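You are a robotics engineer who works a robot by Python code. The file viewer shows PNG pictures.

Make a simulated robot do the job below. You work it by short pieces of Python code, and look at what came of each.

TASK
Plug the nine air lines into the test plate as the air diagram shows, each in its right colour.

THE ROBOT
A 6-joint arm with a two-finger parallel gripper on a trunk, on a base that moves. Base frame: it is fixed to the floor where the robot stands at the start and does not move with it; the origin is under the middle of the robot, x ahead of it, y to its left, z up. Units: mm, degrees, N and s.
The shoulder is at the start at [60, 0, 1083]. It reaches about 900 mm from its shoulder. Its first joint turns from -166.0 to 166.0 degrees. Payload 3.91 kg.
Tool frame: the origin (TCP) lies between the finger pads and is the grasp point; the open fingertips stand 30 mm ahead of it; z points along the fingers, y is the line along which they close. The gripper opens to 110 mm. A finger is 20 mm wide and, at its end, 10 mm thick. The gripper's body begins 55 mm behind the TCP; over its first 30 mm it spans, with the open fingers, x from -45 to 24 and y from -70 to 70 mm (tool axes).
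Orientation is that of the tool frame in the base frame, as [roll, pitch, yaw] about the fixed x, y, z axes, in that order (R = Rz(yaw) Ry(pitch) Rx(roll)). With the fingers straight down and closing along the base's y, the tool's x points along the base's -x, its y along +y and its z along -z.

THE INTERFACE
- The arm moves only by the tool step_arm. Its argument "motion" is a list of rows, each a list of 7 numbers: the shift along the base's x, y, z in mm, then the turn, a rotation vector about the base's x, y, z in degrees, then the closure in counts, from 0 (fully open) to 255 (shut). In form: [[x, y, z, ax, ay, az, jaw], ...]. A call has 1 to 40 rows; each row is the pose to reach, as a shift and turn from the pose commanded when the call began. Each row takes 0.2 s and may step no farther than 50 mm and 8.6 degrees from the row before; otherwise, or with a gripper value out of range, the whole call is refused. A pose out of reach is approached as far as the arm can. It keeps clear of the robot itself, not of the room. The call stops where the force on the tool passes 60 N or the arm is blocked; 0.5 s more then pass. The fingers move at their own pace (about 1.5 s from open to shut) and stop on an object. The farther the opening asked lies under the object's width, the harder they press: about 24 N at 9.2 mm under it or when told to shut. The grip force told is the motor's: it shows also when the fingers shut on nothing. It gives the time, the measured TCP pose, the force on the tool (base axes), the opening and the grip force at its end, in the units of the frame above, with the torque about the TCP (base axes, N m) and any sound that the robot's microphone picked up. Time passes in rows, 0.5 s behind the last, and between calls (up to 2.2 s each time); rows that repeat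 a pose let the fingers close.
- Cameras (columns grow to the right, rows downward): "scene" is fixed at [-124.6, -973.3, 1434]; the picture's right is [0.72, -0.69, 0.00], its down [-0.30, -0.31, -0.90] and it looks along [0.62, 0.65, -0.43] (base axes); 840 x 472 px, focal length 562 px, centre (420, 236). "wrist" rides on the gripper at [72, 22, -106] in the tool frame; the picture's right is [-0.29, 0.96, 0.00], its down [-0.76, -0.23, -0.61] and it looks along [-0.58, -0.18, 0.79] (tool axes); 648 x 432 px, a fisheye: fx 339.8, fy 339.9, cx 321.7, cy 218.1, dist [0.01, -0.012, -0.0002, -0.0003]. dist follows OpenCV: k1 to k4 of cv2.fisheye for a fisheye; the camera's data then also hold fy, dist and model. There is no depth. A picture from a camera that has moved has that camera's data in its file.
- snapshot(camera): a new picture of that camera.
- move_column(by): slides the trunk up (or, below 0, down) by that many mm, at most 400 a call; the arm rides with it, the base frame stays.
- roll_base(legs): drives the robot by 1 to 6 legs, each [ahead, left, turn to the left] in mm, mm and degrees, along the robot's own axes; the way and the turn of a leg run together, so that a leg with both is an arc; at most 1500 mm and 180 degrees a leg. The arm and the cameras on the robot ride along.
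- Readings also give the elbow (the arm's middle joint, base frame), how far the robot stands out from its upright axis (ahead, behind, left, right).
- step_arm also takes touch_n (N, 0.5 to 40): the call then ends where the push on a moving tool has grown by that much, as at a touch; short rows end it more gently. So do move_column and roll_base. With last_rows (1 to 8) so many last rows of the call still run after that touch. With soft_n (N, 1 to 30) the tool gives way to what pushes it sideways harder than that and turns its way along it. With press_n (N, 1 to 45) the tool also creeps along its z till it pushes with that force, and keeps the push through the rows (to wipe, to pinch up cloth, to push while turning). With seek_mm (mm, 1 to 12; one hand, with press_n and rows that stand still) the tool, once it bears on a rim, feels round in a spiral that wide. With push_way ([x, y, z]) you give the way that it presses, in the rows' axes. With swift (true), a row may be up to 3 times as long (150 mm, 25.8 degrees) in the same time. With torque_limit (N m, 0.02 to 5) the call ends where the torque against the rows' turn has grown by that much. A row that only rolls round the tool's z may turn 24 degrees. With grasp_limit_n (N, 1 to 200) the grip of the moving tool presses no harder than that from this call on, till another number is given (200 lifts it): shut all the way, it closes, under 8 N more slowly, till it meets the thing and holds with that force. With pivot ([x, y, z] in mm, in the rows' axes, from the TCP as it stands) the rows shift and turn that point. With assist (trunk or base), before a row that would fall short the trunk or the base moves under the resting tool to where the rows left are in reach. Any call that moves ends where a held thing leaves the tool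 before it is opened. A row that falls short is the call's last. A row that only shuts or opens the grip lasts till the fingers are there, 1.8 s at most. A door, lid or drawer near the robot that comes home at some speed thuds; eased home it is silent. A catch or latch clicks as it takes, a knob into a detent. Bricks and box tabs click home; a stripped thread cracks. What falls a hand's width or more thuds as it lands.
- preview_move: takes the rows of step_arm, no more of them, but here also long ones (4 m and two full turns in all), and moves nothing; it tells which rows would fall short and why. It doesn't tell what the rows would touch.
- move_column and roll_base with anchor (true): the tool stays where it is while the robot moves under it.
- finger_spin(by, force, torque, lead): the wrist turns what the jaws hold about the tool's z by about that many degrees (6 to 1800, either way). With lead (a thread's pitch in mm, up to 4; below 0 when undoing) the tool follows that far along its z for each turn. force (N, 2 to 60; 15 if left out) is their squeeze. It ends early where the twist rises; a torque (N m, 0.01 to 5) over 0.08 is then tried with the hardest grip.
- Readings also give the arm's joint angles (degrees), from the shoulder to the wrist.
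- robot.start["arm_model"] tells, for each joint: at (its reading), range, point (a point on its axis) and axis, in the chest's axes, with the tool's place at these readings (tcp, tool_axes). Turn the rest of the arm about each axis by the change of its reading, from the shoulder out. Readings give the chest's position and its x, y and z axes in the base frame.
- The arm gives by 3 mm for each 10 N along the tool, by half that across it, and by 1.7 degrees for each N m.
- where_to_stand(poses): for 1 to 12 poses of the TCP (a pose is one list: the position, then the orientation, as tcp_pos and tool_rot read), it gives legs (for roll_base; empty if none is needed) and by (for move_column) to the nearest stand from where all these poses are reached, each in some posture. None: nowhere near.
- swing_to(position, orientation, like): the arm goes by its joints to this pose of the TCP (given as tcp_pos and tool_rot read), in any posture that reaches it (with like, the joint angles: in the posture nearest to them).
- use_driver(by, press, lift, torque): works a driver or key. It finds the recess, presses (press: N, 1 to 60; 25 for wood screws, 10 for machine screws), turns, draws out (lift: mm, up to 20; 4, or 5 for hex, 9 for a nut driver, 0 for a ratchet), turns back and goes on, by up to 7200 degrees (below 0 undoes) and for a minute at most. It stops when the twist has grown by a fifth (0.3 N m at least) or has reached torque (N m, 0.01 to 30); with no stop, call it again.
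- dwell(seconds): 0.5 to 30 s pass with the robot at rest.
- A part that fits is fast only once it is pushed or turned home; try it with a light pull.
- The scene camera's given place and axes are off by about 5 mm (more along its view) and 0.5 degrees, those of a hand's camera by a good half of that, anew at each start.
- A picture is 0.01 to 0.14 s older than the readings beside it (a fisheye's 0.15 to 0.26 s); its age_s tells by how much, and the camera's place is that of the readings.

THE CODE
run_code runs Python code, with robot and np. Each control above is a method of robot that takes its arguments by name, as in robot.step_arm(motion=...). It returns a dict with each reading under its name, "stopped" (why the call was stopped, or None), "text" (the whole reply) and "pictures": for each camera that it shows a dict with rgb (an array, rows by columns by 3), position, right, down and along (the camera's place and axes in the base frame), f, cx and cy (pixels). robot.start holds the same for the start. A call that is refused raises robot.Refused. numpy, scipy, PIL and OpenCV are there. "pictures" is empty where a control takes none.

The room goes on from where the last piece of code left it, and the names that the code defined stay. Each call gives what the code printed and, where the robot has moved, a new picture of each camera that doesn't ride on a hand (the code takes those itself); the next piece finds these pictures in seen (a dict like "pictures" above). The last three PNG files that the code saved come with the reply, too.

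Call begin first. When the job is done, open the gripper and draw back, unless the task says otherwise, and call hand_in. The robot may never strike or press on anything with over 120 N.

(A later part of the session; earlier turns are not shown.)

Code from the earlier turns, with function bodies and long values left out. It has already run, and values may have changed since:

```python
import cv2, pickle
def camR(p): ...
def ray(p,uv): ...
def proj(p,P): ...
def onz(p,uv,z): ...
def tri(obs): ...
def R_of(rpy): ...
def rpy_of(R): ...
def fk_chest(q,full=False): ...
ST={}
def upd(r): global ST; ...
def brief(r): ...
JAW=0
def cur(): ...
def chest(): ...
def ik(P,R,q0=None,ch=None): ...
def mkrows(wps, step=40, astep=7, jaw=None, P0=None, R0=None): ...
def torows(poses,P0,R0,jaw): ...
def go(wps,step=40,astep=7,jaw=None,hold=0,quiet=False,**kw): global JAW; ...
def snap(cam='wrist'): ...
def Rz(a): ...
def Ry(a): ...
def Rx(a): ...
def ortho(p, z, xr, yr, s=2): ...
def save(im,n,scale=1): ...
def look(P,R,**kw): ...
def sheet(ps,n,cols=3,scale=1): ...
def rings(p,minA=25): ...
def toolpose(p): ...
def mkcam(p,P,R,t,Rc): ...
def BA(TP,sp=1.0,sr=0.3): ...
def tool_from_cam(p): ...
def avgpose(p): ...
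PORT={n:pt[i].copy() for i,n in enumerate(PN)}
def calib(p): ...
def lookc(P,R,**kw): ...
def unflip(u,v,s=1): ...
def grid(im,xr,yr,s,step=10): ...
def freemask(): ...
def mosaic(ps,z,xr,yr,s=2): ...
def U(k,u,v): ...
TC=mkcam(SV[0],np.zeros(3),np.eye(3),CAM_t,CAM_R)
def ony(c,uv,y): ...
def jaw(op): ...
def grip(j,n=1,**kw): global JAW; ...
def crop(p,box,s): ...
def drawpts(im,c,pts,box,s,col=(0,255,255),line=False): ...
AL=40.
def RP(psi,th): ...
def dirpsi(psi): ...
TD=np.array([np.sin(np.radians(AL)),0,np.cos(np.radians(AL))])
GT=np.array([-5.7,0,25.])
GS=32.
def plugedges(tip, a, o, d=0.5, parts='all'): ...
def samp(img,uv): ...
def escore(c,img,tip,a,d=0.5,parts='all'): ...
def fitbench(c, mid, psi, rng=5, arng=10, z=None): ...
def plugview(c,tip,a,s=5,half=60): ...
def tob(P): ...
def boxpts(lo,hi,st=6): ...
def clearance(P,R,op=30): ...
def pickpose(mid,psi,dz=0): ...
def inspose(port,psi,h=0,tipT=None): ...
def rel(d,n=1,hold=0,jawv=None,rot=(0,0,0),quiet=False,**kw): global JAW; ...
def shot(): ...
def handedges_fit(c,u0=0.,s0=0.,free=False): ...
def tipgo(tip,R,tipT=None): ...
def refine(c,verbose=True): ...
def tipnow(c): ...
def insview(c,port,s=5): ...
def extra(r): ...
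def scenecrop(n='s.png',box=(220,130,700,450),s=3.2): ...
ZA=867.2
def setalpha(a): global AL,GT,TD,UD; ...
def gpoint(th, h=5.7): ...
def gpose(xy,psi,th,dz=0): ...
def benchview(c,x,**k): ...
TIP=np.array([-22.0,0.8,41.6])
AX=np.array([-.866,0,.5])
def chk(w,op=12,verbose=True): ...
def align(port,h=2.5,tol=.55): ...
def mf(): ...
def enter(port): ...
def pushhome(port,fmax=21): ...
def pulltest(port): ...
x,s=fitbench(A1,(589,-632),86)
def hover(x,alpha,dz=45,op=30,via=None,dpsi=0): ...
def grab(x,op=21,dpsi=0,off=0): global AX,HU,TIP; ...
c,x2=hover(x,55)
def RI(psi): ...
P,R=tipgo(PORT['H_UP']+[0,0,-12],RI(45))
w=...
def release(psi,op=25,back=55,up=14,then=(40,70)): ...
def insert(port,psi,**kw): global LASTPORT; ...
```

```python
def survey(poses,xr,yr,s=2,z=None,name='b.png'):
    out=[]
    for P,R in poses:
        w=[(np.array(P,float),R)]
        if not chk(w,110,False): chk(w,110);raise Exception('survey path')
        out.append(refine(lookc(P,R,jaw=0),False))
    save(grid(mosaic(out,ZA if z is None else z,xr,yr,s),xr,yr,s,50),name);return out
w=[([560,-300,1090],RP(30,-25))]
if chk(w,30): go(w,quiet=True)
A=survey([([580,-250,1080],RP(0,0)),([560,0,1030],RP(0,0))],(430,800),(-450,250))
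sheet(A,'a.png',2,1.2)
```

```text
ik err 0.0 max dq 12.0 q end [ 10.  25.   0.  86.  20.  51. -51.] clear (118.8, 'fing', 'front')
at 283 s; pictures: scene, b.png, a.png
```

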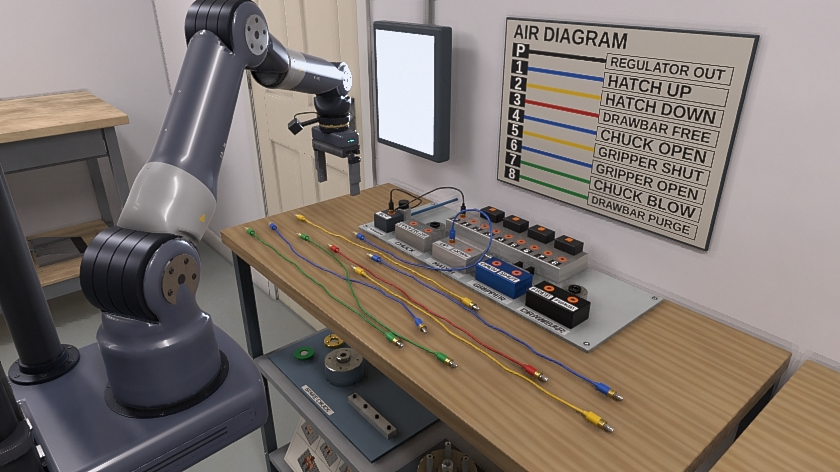

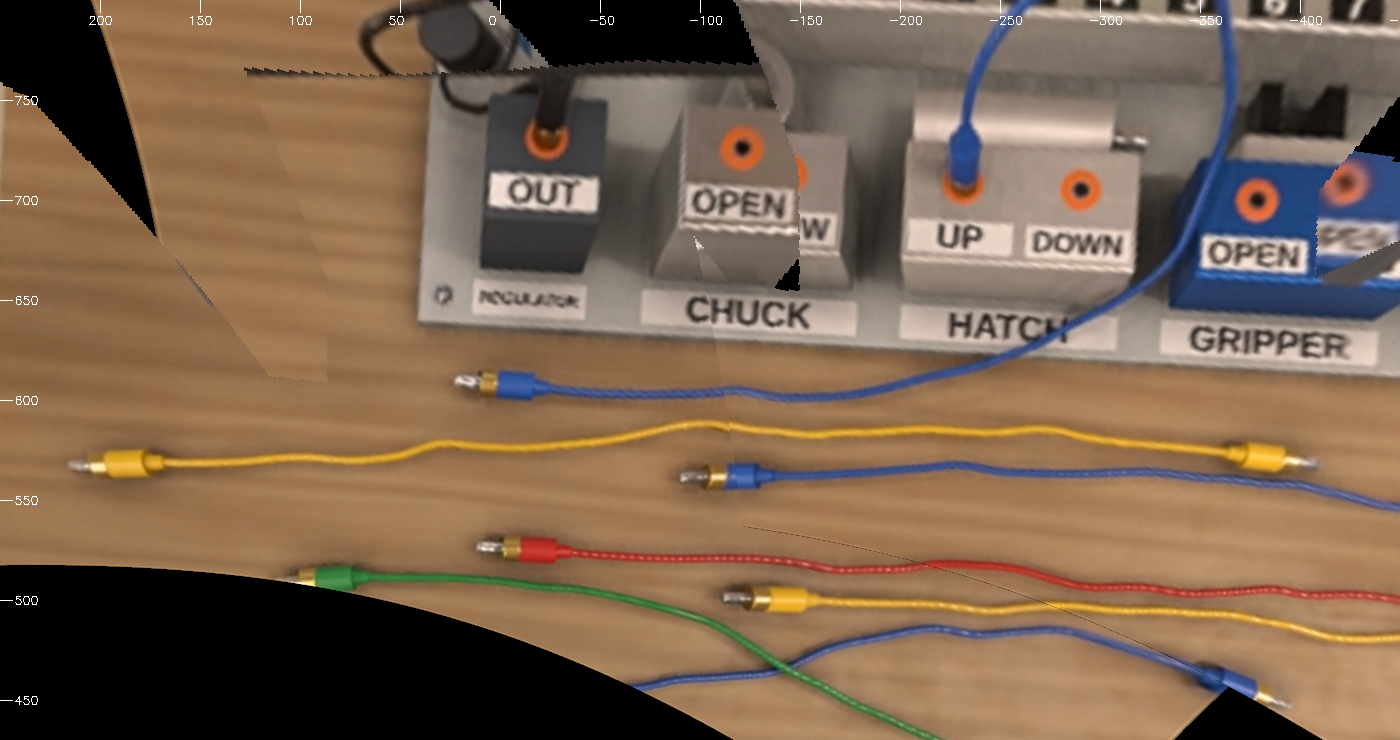

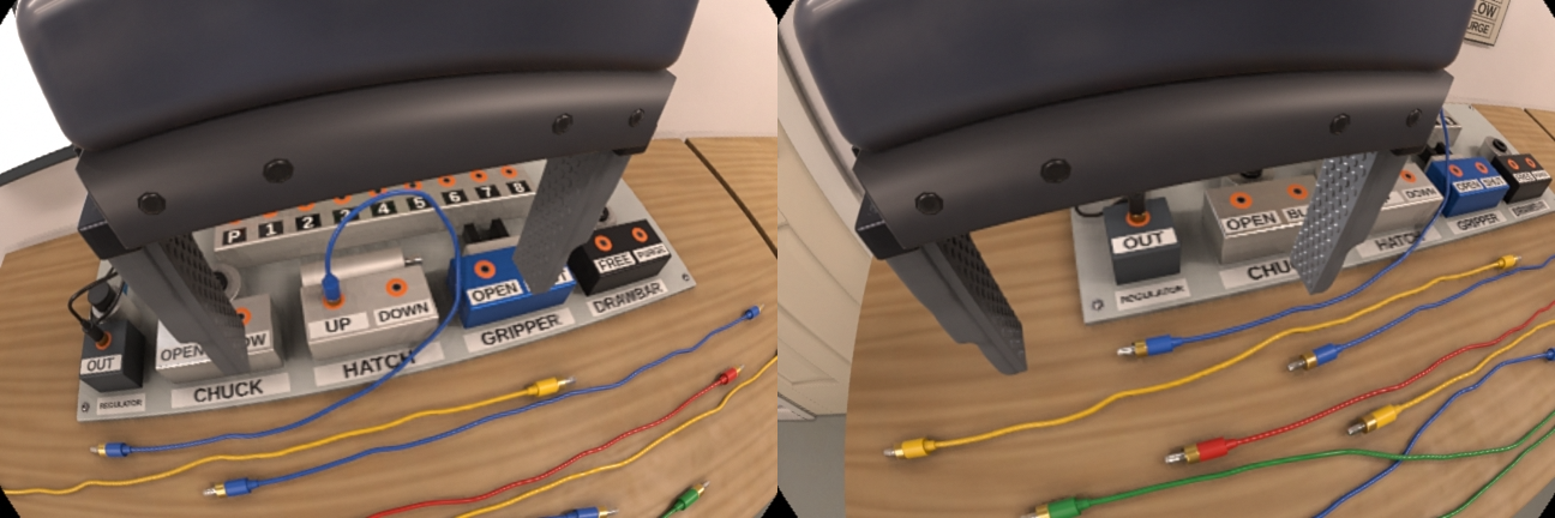

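```python
x,s=fitbench(A[1],(607,-9),-87);print(x,s)
setalpha(40)
for dp in(0,-10,-15,-20,-25):
    P,R=pickpose(x,x[2]+dp);print(dp,clearance(P,R,28),ik(P,R))
c,x2=hover(x,40,dpsi=-20,op=32,via=[([560,-30,1030],RP(-100,10))])
save(benchview(c,x2),'a.png');sheet([c],'b.png',1,1.2)
```

```text
[607.34  -7.28 -95.15] 6.119968281747537
0 [(-10.6, 'body', 'front'), (2.3, 'upper', 'front'), (14.2, 'fing', 'plate')] (array([-8.97, 63.41,  0.  , 69.53, 65.25, 54.91, 60.1 ]), np.float64(1.3214433396022384e-13))
-10 [(3.7, 'body', 'front'), (15.9, 'fing', 'plate'), (17.6, 'fing', 'bench')] (array([-10.09,  60.51,   0.  ,  76.56,  74.07,  46.12,  58.64]), np.float64(2.3844155266655764e-13))
-15 [(11.5, 'body', 'front'), (17.3, 'fing', 'plate'), (17.6, 'fing', 'bench')] (array([-10.91,  59.25,   0.  ,  79.7 ,  79.36,  41.9 ,  57.31]), np.float64(1.0466139432185422e-13))
-20 [(17.6, 'fing', 'bench'), (18.9, 'fing', 'plate'), (19.1, 'body', 'front')] (array([-11.91,  58.11,   0.  ,  82.57,  85.39,  37.84,  55.43]), np.float64(3.7424170141522596e-13))
-25 [(17.6, 'fing', 'bench'), (20.9, 'fing', 'plate'), (26.7, 'body', 'front')] (array([-13.09,  57.1 ,   0.  ,  85.16,  92.3 ,  33.96,  52.87]), np.float64(2.416815131631018e-11))
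ik err 0.0 max dq 10.0 q end [-12.  52.   0.  83.  79.  38.  63.] clear (38.2, 'fing', 'front')
hover fit [607.84  -7.2  -94.73] 6.743847681757885
at 290 s; pictures: scene, a.png, b.png
```

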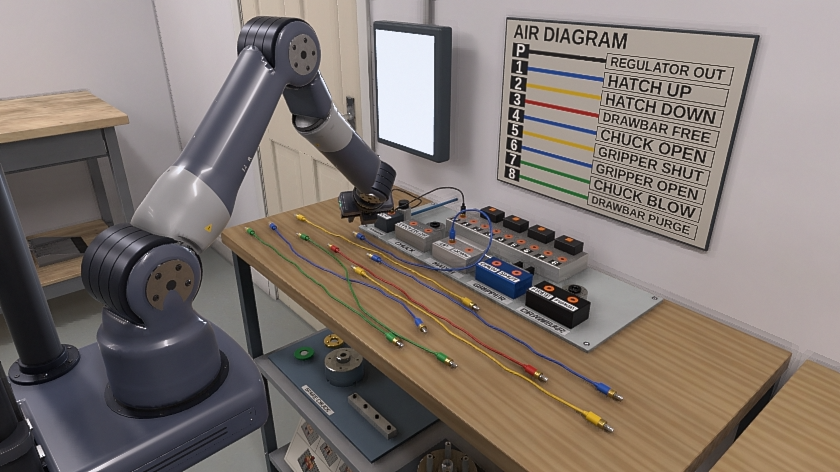

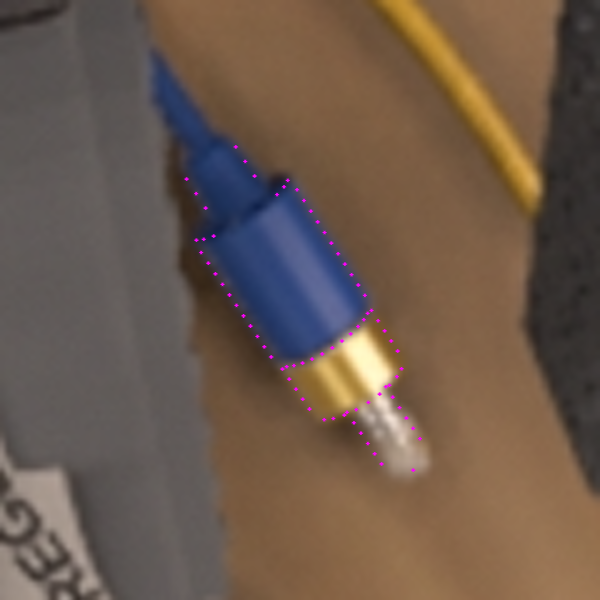

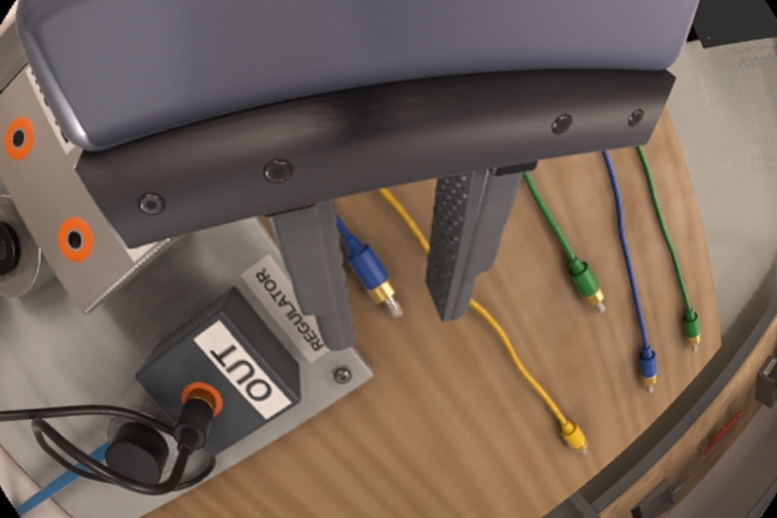

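```python
c=grab(x2,op=24,dpsi=-15)
P,R=tipgo(PORT['1']+[0,0,-12],RI(48));print(clearance(P,R,25),ik(P,R))
w=[tipgo([560,30,960],RP(-105,50)),tipgo([500,40,1000],RP(-70,10)),tipgo([450,-80,1010],RP(0,-15)),tipgo([470,-150,1010],RI(45))]
if chk(w):
    go(w,step=22,astep=5,hold=4);c=shot();print(handedges_fit(c,0.)[:2])
    sheet([c],'b.png',1,1.2);scenecrop(box=(280,130,600,340),s=3.5)
```

```text
clear [(10.4, 'body', 'front'), (17.6, 'fing', 'bench'), (18.0, 'fing', 'plate')]
touch at [607.59  -9.81 865.97] [-0.04 -0.22  0.38] True
t 298.3 tcp [603.0, -24.6, 887.9] [179.9, -49.6, 70.3] F [-0.4, 0.2, 1.0] T [0.02, 0.04, -0.02] open 11.7 gf 23.9 q [-10.8, 59.4, 0.0, 79.4, 78.5, 42.1, 57.7]  
in hand [0.38 0.18 0.   0.   2.78] 6.904270745217523 open 11.7
[(18.8, 'fing', 'valves'), (25.7, 'fing', 'manifold'), (29.8, 'fing', 'mocks')] (array([  3.53,  70.01,   0.  ,  38.81,  40.21,  51.22, -71.84]), np.float64(9.542046965859292e-13))
ik err 0.0 max dq 18.0 q end [ -1.  13.   0. 114.  54.  33. -85.] clear (46.4, 'body', 'front')
t 310.6 tcp [455.7, -166.0, 1057.4] [179.6, 39.7, -134.9] F [0.0, 0.5, -0.3] T [-0.01, 0.01, -0.03] open 11.7 gf 24.4 q [-1.1, 13.4, 0.0, 114.0, 53.3, 33.9, -84.7]  
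(array([0.53, 0.87, 0.  , 0.  , 0.33]), np.float64(7.161313608360336))
at 311 s; pictures: scene, a.png, b.png, s.png
```

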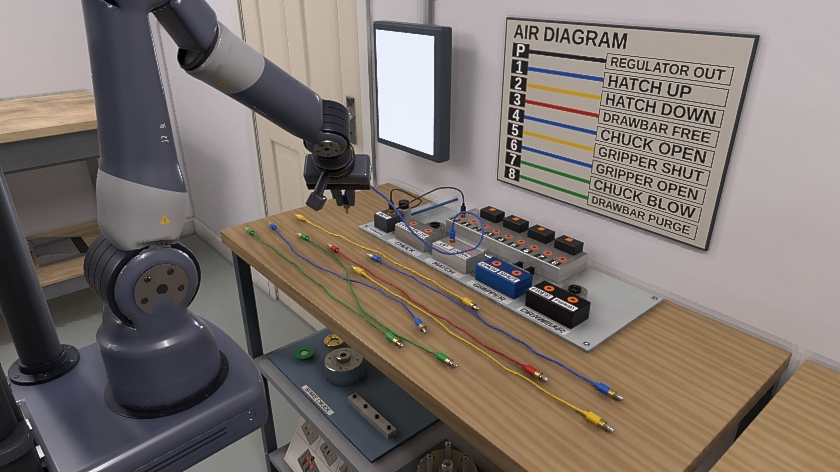

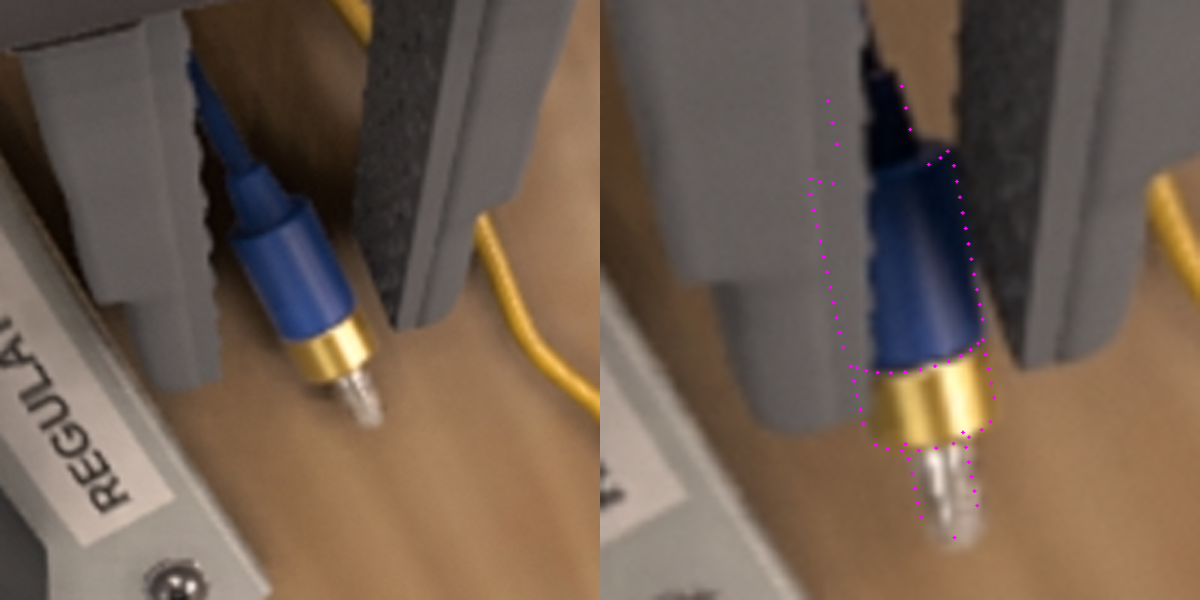

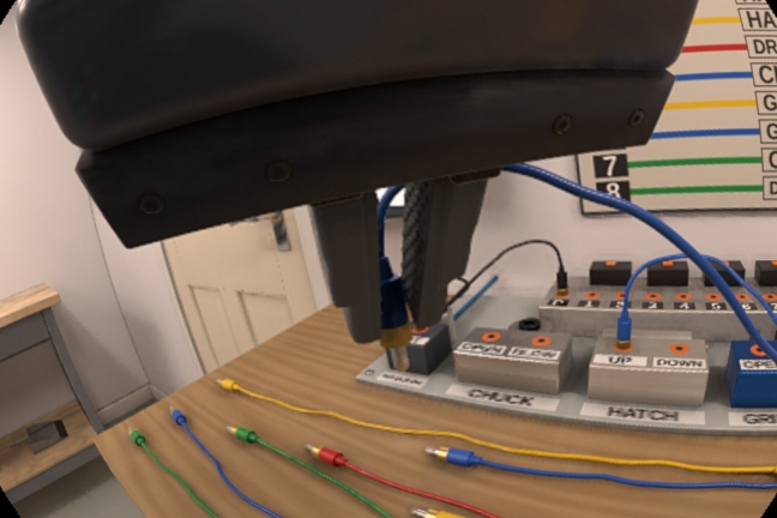

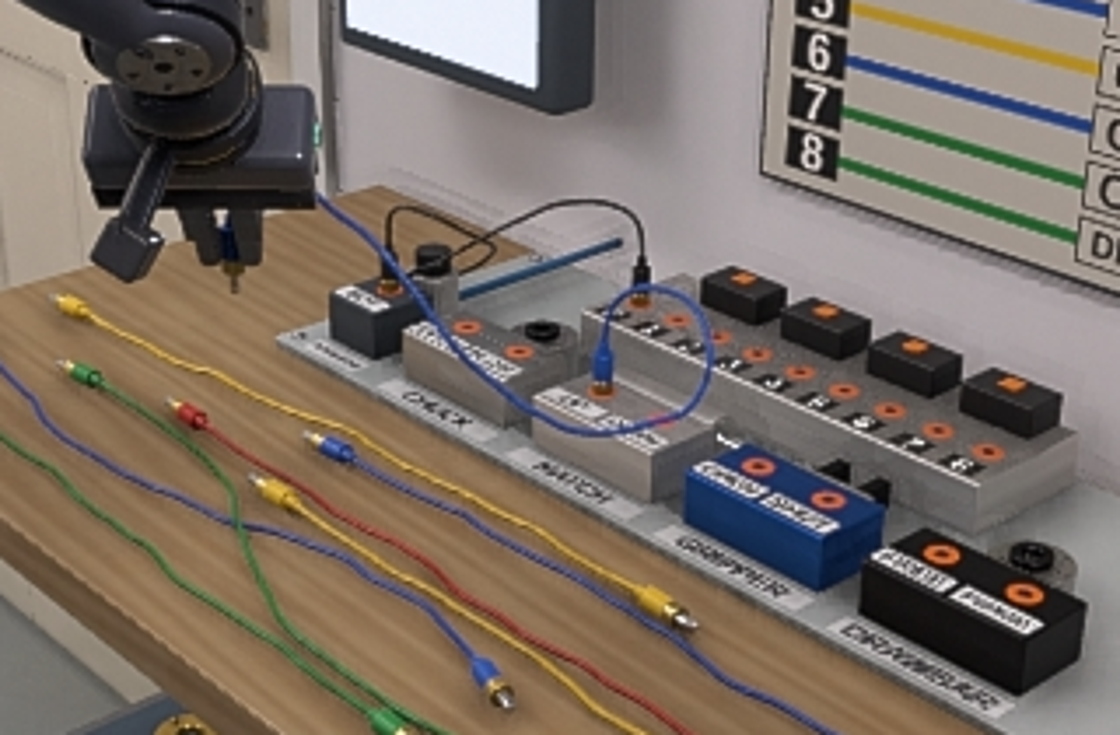

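```python
w=[tipgo([450,-60,1000],RP(40,0)),tipgo([430,60,980],RP(30,20)),tipgo([410,100,970],RP(25,25))]
if chk(w):
    go(w,step=20,astep=5,hold=4);print(mf())
    scenecrop(box=(230,110,600,340),s=3)
```

```text
ik err 0.0 max dq 17.0 q end [-42.  59.   0.  43.   7. 102.  17.] clear (140.8, 'fing', 'bench')
t 316.4 tcp [441.2, 115.3, 1011.2] [-180.0, -24.5, -154.9] F [-0.4, -0.6, 0.8] T [0.05, -0.03, 0.05] open 11.7 gf 24.1 q [-42.1, 58.7, 0.0, 43.2, 7.1, 101.5, 17.1]  
[ 0.19  0.06 -0.31]
at 316 s; pictures: scene, s.png
```

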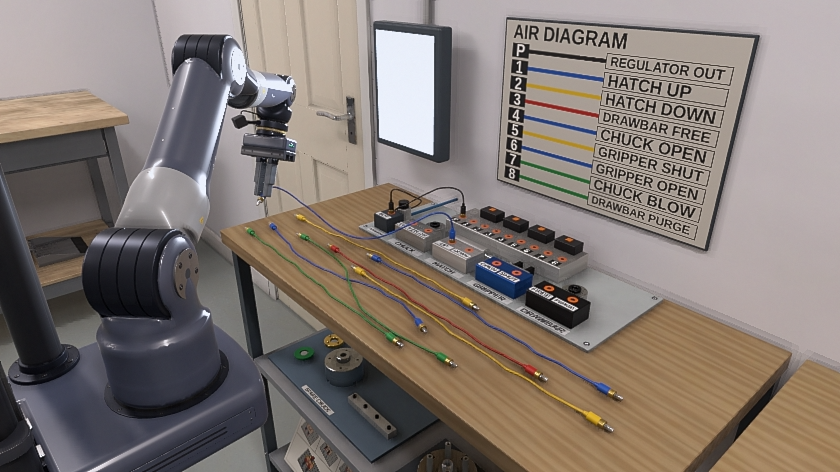

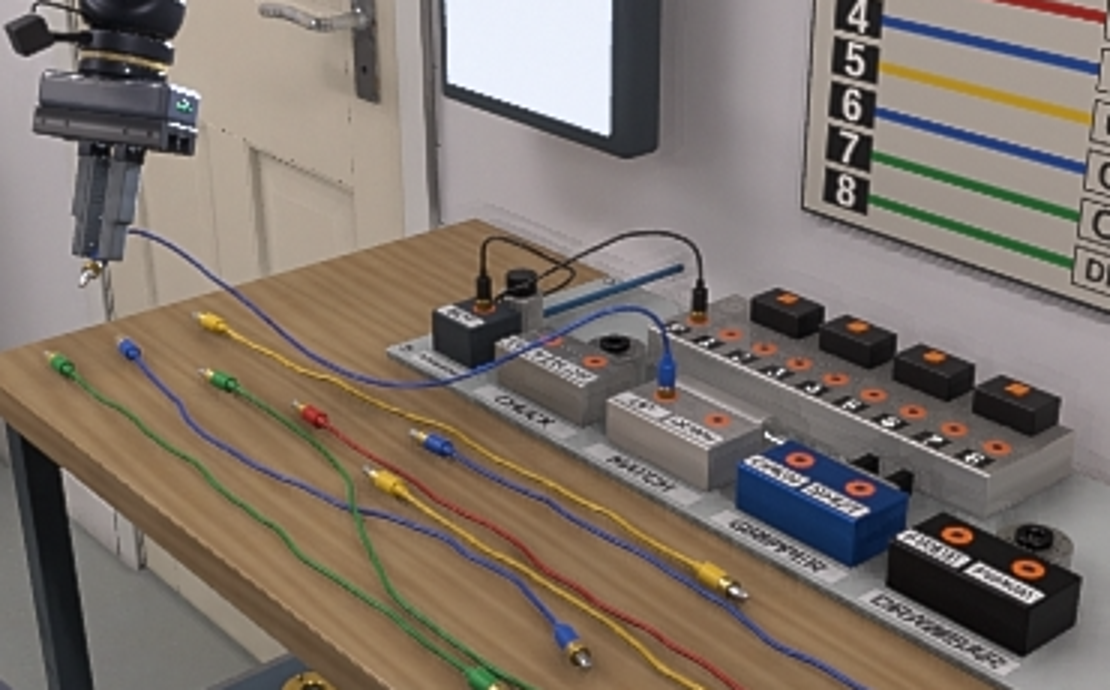

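```python
w=[tipgo([450,0,985],RP(65,35)),tipgo([500,-150,990],RP(85,40)),tipgo([530,-240,1000],RP(85,30))]
if chk(w):
    go(w,step=20,astep=5,hold=4);s1=snap('scene')
w=[tipgo([580,-230,1010],RP(70,-10)),tipgo([640,-200,1010],RI(55))]
if chk(w):
    go(w,step=20,astep=5,hold=4);s2=snap('scene');c=shot()
save(np.hstack([s1['rgb'][130:330,300:540],s2['rgb'][130:330,300:540]]),'b.png',3.2);sheet([c],'a.png',1,1.2)
```

```text
ik err 0.0 max dq 6.0 q end [-19.  41.   0.  73. -28.  80. -58.] clear (143.1, 'fing', 'bench')
t 321.9 tcp [533.0, -202.5, 1035.2] [-179.8, -30.5, -95.1] F [-0.4, 0.5, 0.8] T [-0.02, -0.01, 0.0] open 11.7 gf 24.1 q [-19.0, 40.8, 0.0, 73.4, -28.1, 80.4, -57.5]  
ik err 0.0 max dq 7.0 q end [  7.  39.   0.  76.  45.  53. -86.] clear (143.8, 'fing', 'front')
t 326.6 tcp [629.1, -217.4, 1057.7] [179.7, 40.2, -125.2] F [0.3, -0.2, 0.8] T [-0.01, 0.02, -0.04] open 11.7 gf 24.1 q [7.3, 39.0, 0.0, 75.9, 45.3, 53.8, -86.4]
at 328 s; pictures: scene, b.png, a.png
```

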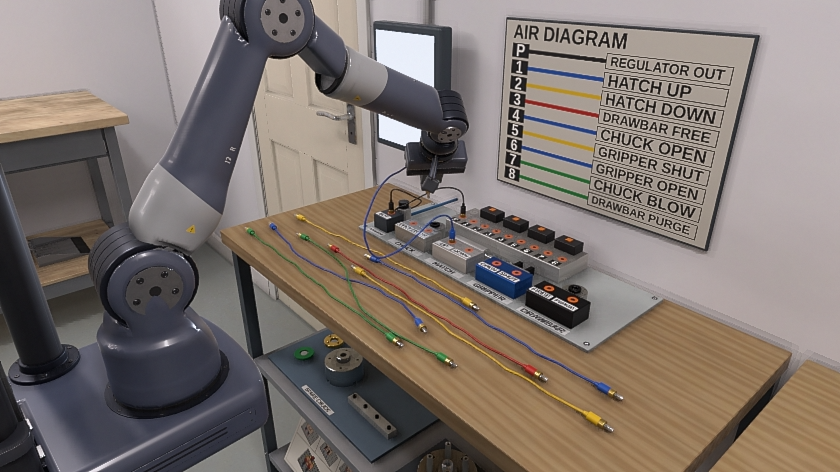

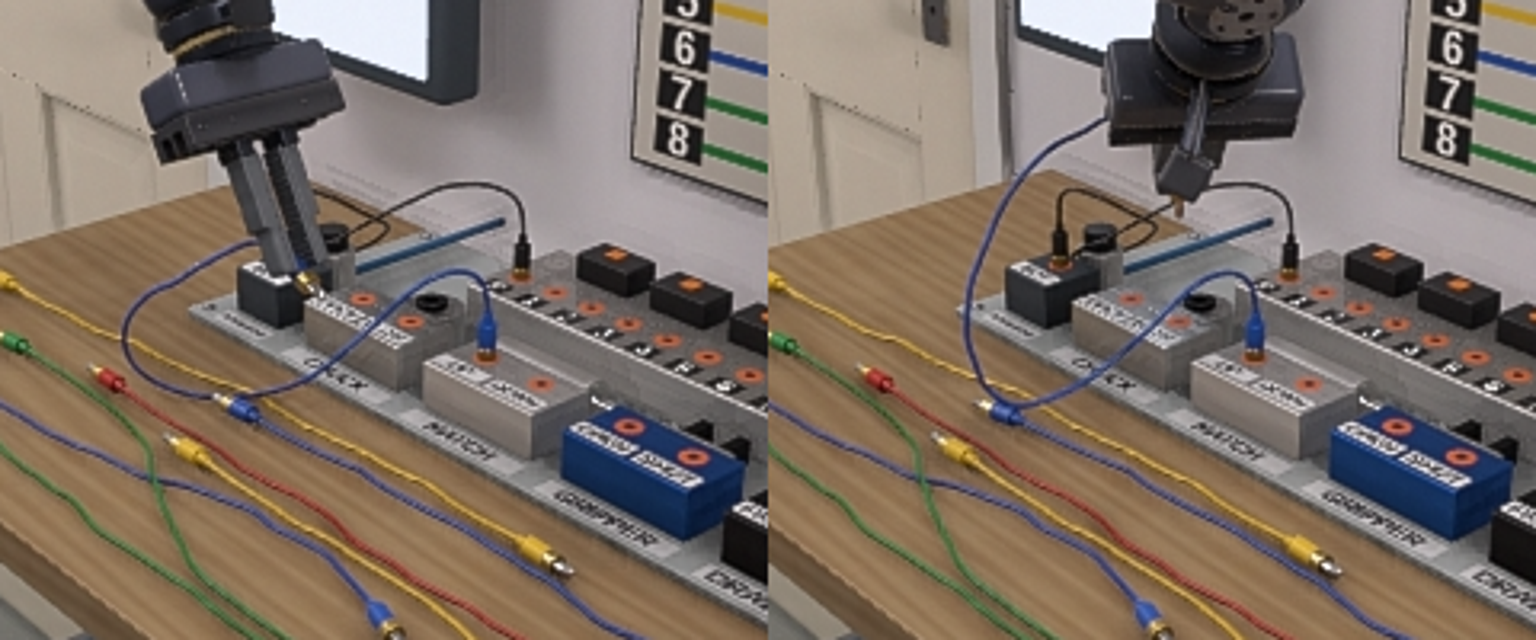

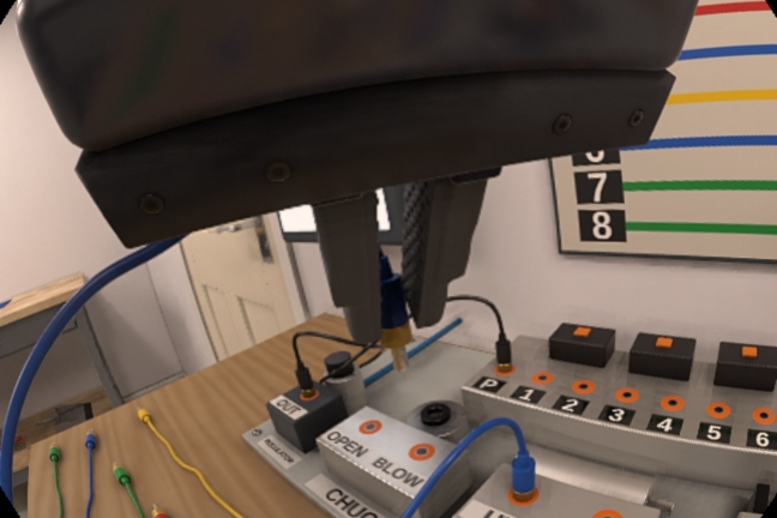

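```python
def approach(port,psi,via,step=20):
    global TIP
    w=via+[tipgo(PORT[port]+[0,0,14],RI(psi))]
    if not chk(w): raise Exception('path')
    go(w,step=step,astep=5,hold=4,quiet=True);c=refine(shot());hx,s,_,_=handedges_fit(c,0.)
    print('over',port,tipnow(c)-PORT[port],'hand',hx,s,'F',mf())
    return c
TIP=GT+[0,.8,0]+(GS+.5)*TD
c=approach('1',48,[tipgo([780,-195,990],RI(48))])
sheet([c],'a.png',1,1.2);scenecrop(box=(280,130,600,340),s=3.5)
```

```text
ik err 0.0 max dq 8.0 q end [  4.  68.   0.  38.  39.  53. -70.] clear (39.1, 'fing', 'valves')
rings ['1', '2', '3', '4', 'C_OPEN'] dpose [-0.03  0.02  0.24 -0.02 -0.04  0.02] res 0.09
over 1 [ 1.01 -1.31 14.77] hand [0.5  0.91 0.   0.   0.83] 7.248247146818903 F [ 0.03 -0.3  -0.07]
at 332 s; pictures: scene, a.png, s.png
```

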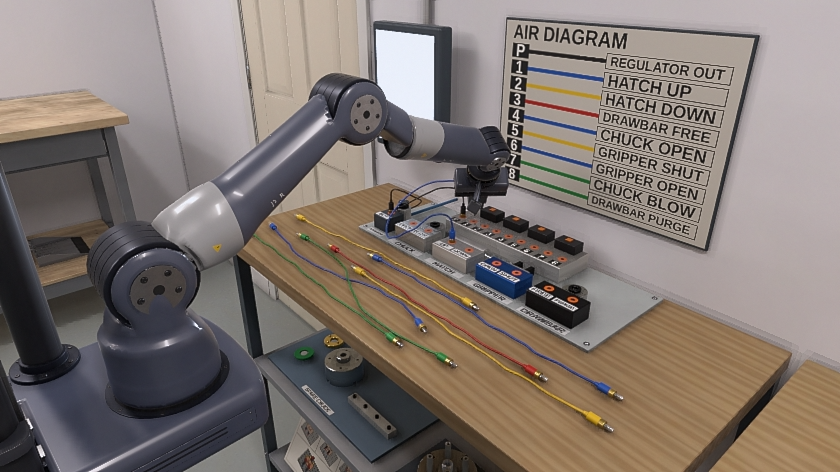

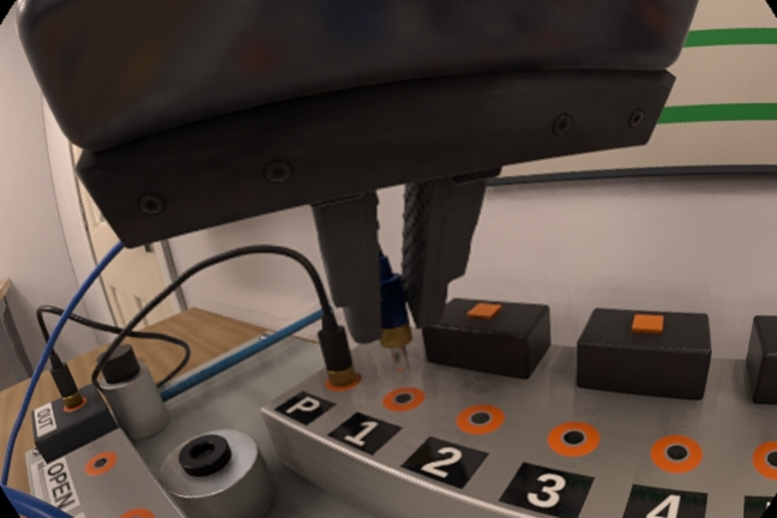

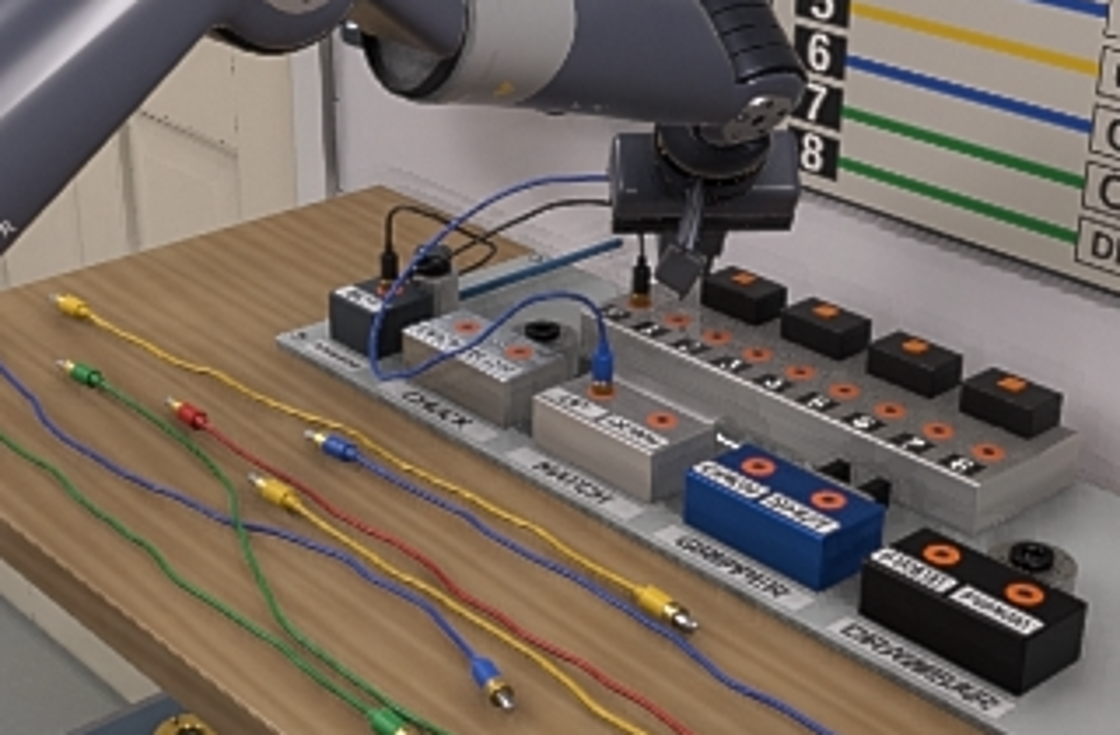

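```python
insert('1',48,back=42,up=22,then=(30,80))
w=[([600,-330,1100],RP(30,-15))]
if chk(w,30): go(w,quiet=True)
A=survey([([620,-150,1090],RP(0,0)),([530,-400,1030],RP(0,0))],(380,850),(-620,150))
scenecrop(box=(280,130,600,340),s=3.5)
```

```text
aligned [0.12 0.23 1.42] F [-0.4, 0.2, 0.8]
t 337.2 tcp [789.5, -206.7, 949.3] [-179.9, 40.1, -131.6] F [-0.3, 0.9, 0.7] T [0.06, 0.04, 0.03] open 11.7 gf 23.9 q [3.6, 69.3, 0.0, 38.8, 40.0, 52.0, -71.7] STOP stopped in row 10: the force on the tool changed by as much as was asked; the commanded pose now lies on the row's line, as far along as the tool got
entered [-0.1   0.1  -3.49] [-1.08  1.44  0.54]
   [ -0.25  -0.   -11.24] [-3.74  0.68  9.6 ] ['heard: snap']
pushed [ -0.32   0.04 -12.09] [-3.61  2.31 15.16] snap
pull [ -0.36  -0.16 -12.18] [-2.17 -1.41 -5.37]
t 350.6 tcp [788.0, -206.0, 940.2] [-179.9, 39.7, -132.0] F [-0.1, 0.8, 0.1] T [-0.03, 0.0, -0.01] open 24.8 gf 0.2 q [3.4, 69.9, 0.0, 39.0, 39.9, 51.0, -71.6]  
ik err 0.0 max dq 5.0 q end [ 10.  34.   0.  68.  11.  66. -44.] clear (114.4, 'body', 'board')
at 365 s; pictures: scene, a.png, b.png, s.png
```

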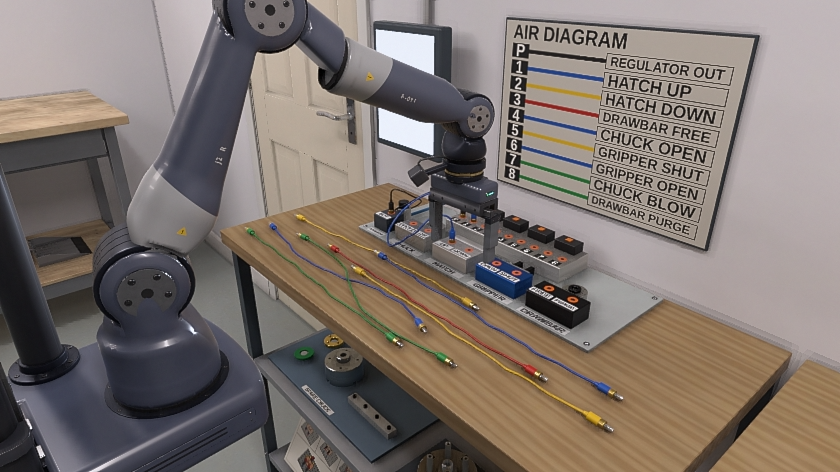

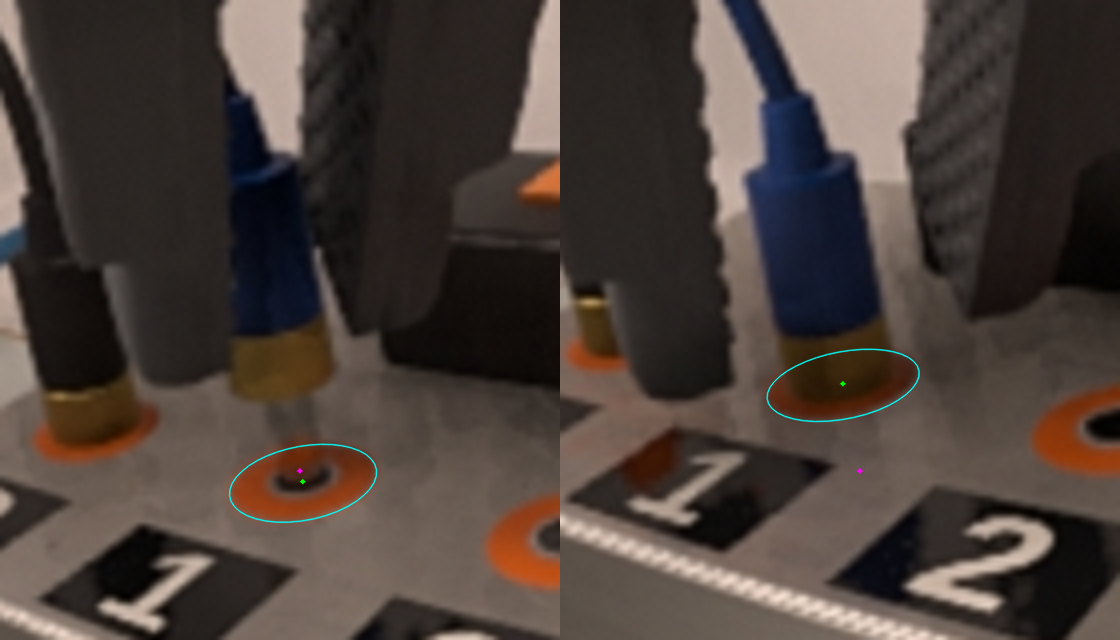

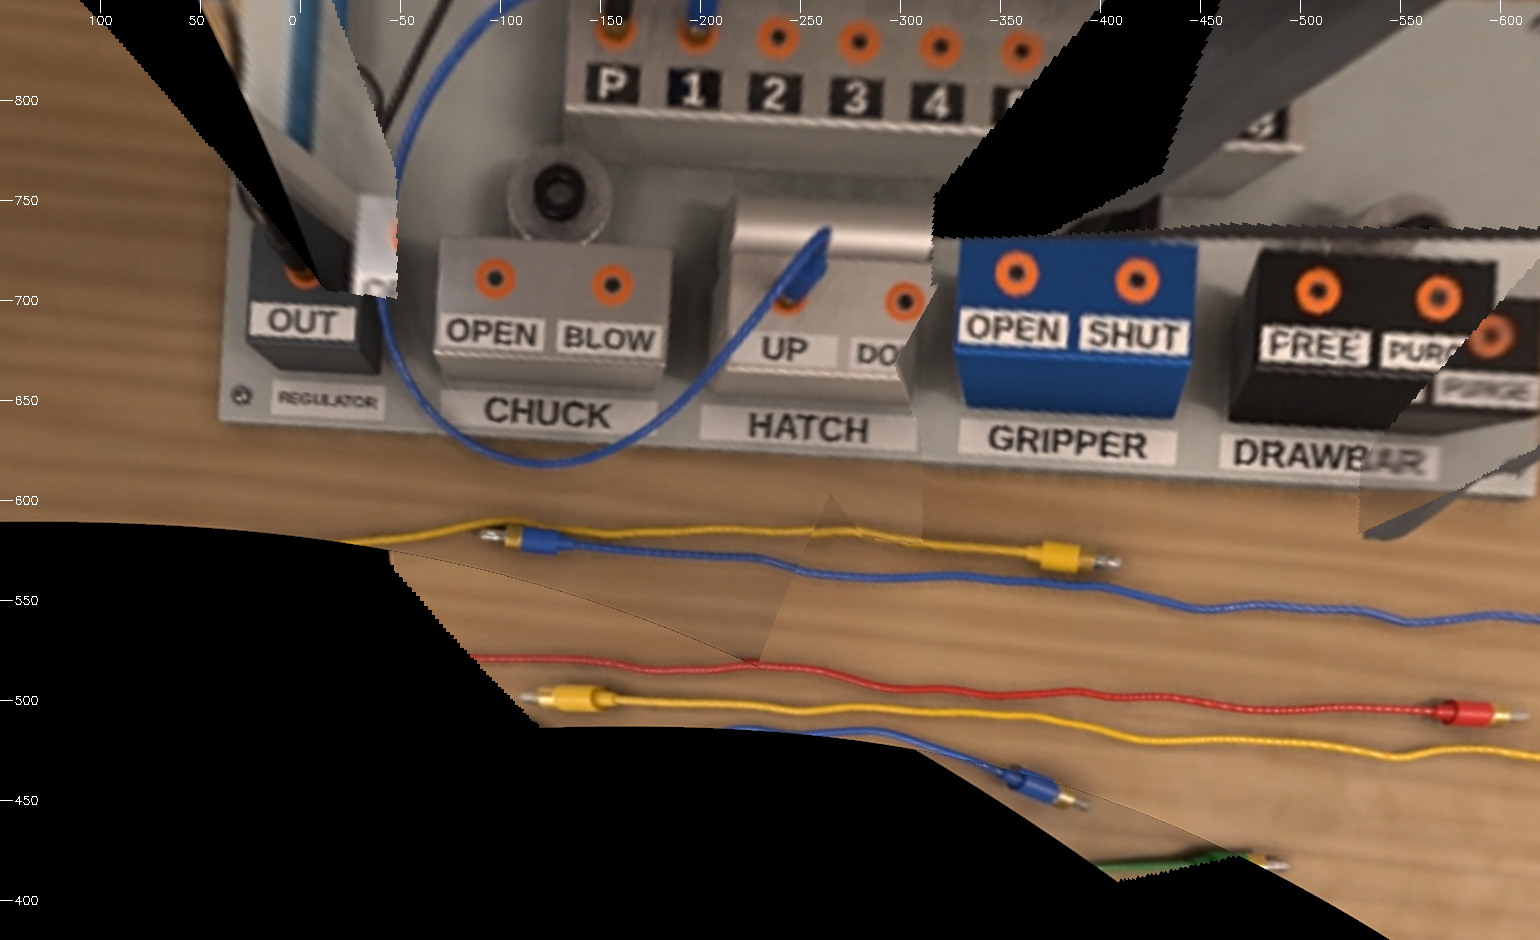

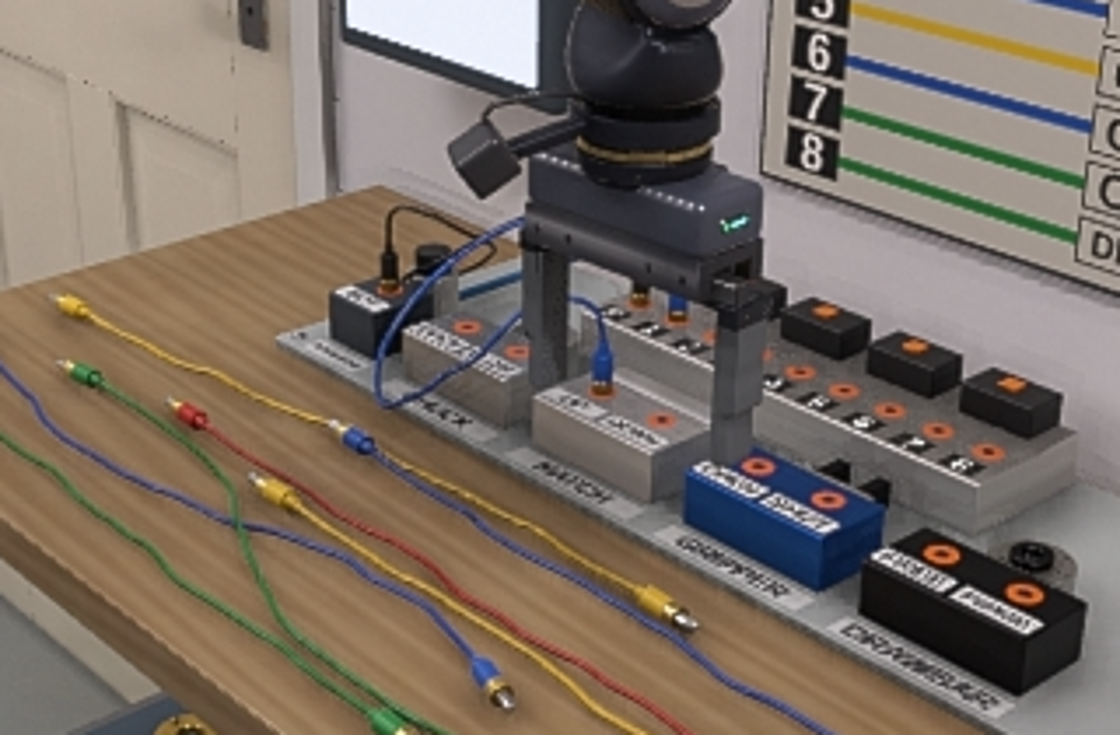

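```python
x,s=fitbench(A[1],(572,-381),85);print(x,s)
c,x2=hover(x,55,via=[([540,-390,1030],RP(60,15))])
xr,yr=(520,640),(-440,-320)
save(np.hstack([benchview(c,x2),cv2.resize(grid(ortho(c,863,xr,yr,5),xr,yr,5),(600,600))]),'a.png')
```

```text
[ 571.91 -379.92   85.55] 5.710093428935461
ik err 0.0 max dq 4.0 q end [ -2.  52.   0.  74. -39.  64. -63.] clear (44.6, 'fing', 'front')
hover fit [ 571.48 -380.08   81.91] 6.65296124349971
at 370 s; pictures: scene, a.png
```

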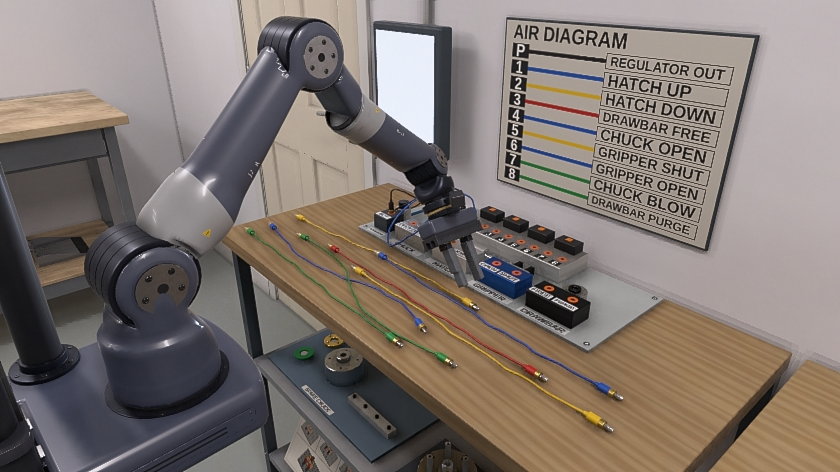

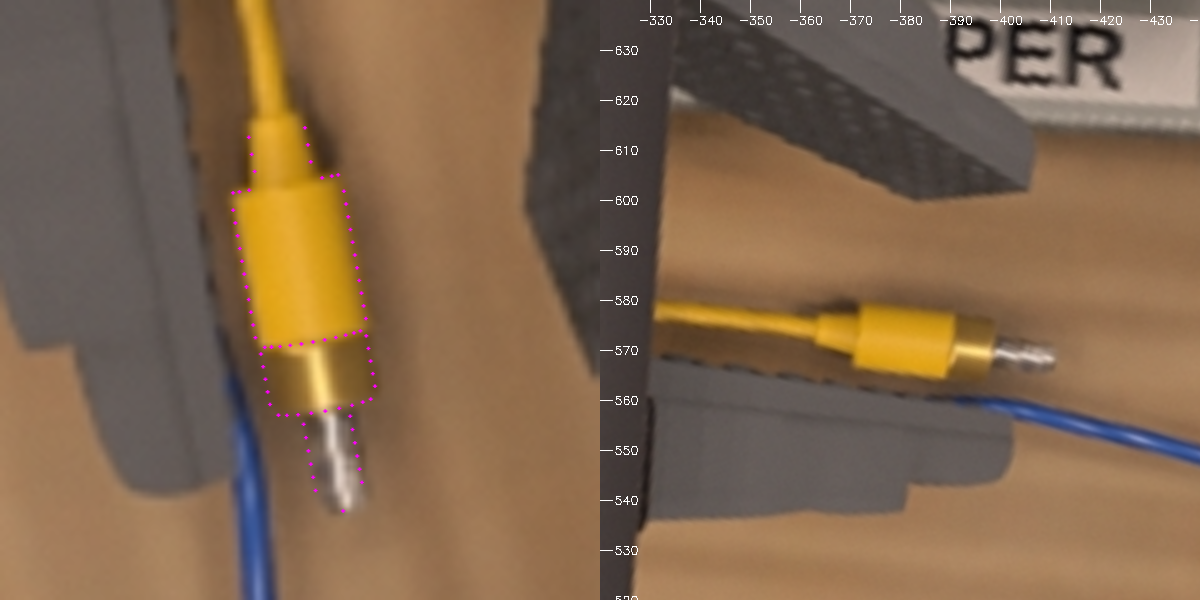

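```python
def grab(x,op=21,dpsi=0,off=0,nudge=None,hn=871.6):
    global TIP,AX
    psi=x[2]+dpsi
    P,R=pickpose(x,psi,9);print('clear',clearance(P-[0,0,9]+np.r_[nudge or (0,0),0],R,op))
    go([(P,R)],step=12,jaw=jaw(op),hold=3,quiet=True)
    c=refine(shot(),False);x3,s=fitbench(c,x,x[2],rng=1.5,arng=0)
    if np.linalg.norm(x3[:2]-x[:2])>3: print('fit moved',x3,s);x3=x
    g=c['P']+c['R']@(GT+[0,.8+off,0]);t=np.r_[x3[:2],0]-(GS-30)*dirpsi(x3[2])
    d=(t-g)*[1,1,0];rel(d+[0,0,(hn if nudge else 872)-g[2]],hold=2,quiet=True)
    if nudge: rel([*nudge,0],n=8,hold=1,quiet=True)
    r=robot.step_arm(motion=[[0,0,-.6*i,0,0,0,JAW] for i in range(1,19)],touch_n=3);upd(r)
    c=shot();g=c['P']+c['R']@GT;print('touch at',g,mf(),bool(r['stopped']))
    v1=crop(c,(230,160,430,360),3)
    if g[2]>868.0 or not r['stopped']:
        save(v1,'a.png',1.5);raise Exception('touch high')
    return closeup(v1)
def closeup(v1):
    global TIP,AX
    rel([0,0,.6+.3*max(0,mf()[2])],hold=1,quiet=True);grip(255,2)
    if not 10.5<ST['opening']<13.5:
        save(np.hstack([v1,crop(shot(),(230,160,430,360),3)]),'a.png');raise Exception('grip')
    rel([0,0,30],n=5,hold=2,quiet=True);c=shot()
    hx,s,_,_=handedges_fit(c,0.);print('in hand',hx,s,'open',ST['opening'])
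    TIP=GT+[0,.8 if AL<48 else .5,0]+(GS+hx[0])*TD;AX=TD.copy()
    save(np.hstack([v1,plugview(dict(TC,rgb=c['rgb']),TIP,AX)]),'a.png',.8)
    return c
c=grab(x2,op=24,dpsi=3,nudge=(14.5,-1.5))
```

```text
clear [(7.1, 'body', 'front'), (18.6, 'fing', 'plate'), (22.0, 'fing', 'bench')]
touch at [ 587.9  -379.3   865.97] [ 0.4   0.22 -0.12] True
t 379.8 tcp [589.0, -369.3, 890.5] [-179.9, -34.8, -95.3] F [-0.3, -0.3, 0.6] T [-0.03, -0.01, 0.0] open 11.8 gf 23.5 q [-1.3, 59.0, 0.0, 70.2, -40.0, 62.0, -60.5]  
in hand [-1.54  0.72  0.    0.    1.15] 6.32613698162351 open 11.8
at 382 s; pictures: scene, a.png
```

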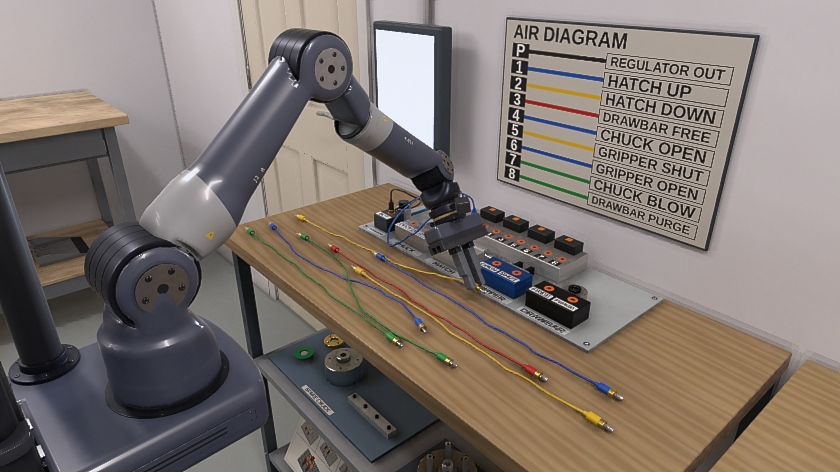

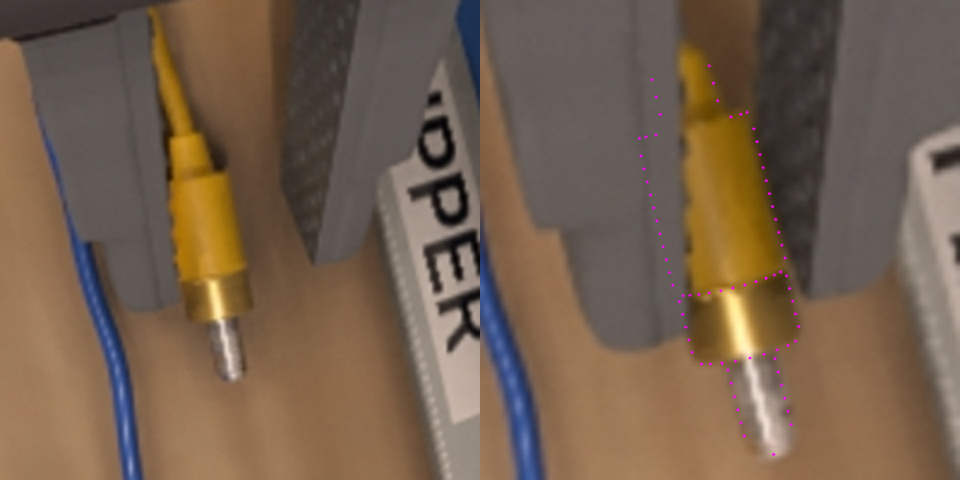

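```python
c=approach('H_DOWN',45,[tipgo([570,-390,960],RP(84,35)),tipgo([570,-340,990],RP(70,-10)),tipgo([600,-300,980],RI(50)),tipgo([665,-290,950],RI(45))])
sheet([c],'a.png',1,1.2);scenecrop(box=(280,130,600,340),s=3)
```

```text
ik err 0.0 max dq 7.0 q end [  18.   54.    0.   77.   76.   49. -117.] clear (44.4, 'fing', 'front')
rings ['G_OPEN'] dpose [-0.14 -0.22 -0.42  0.    0.   -0.  ] res 0.01
over H_DOWN [-1.51 -1.31 13.55] hand [-1.55  0.46  0.    0.    0.1 ] 6.688063367331889 F [0.32 0.04 0.22]
at 390 s; pictures: scene, a.png, s.png
```

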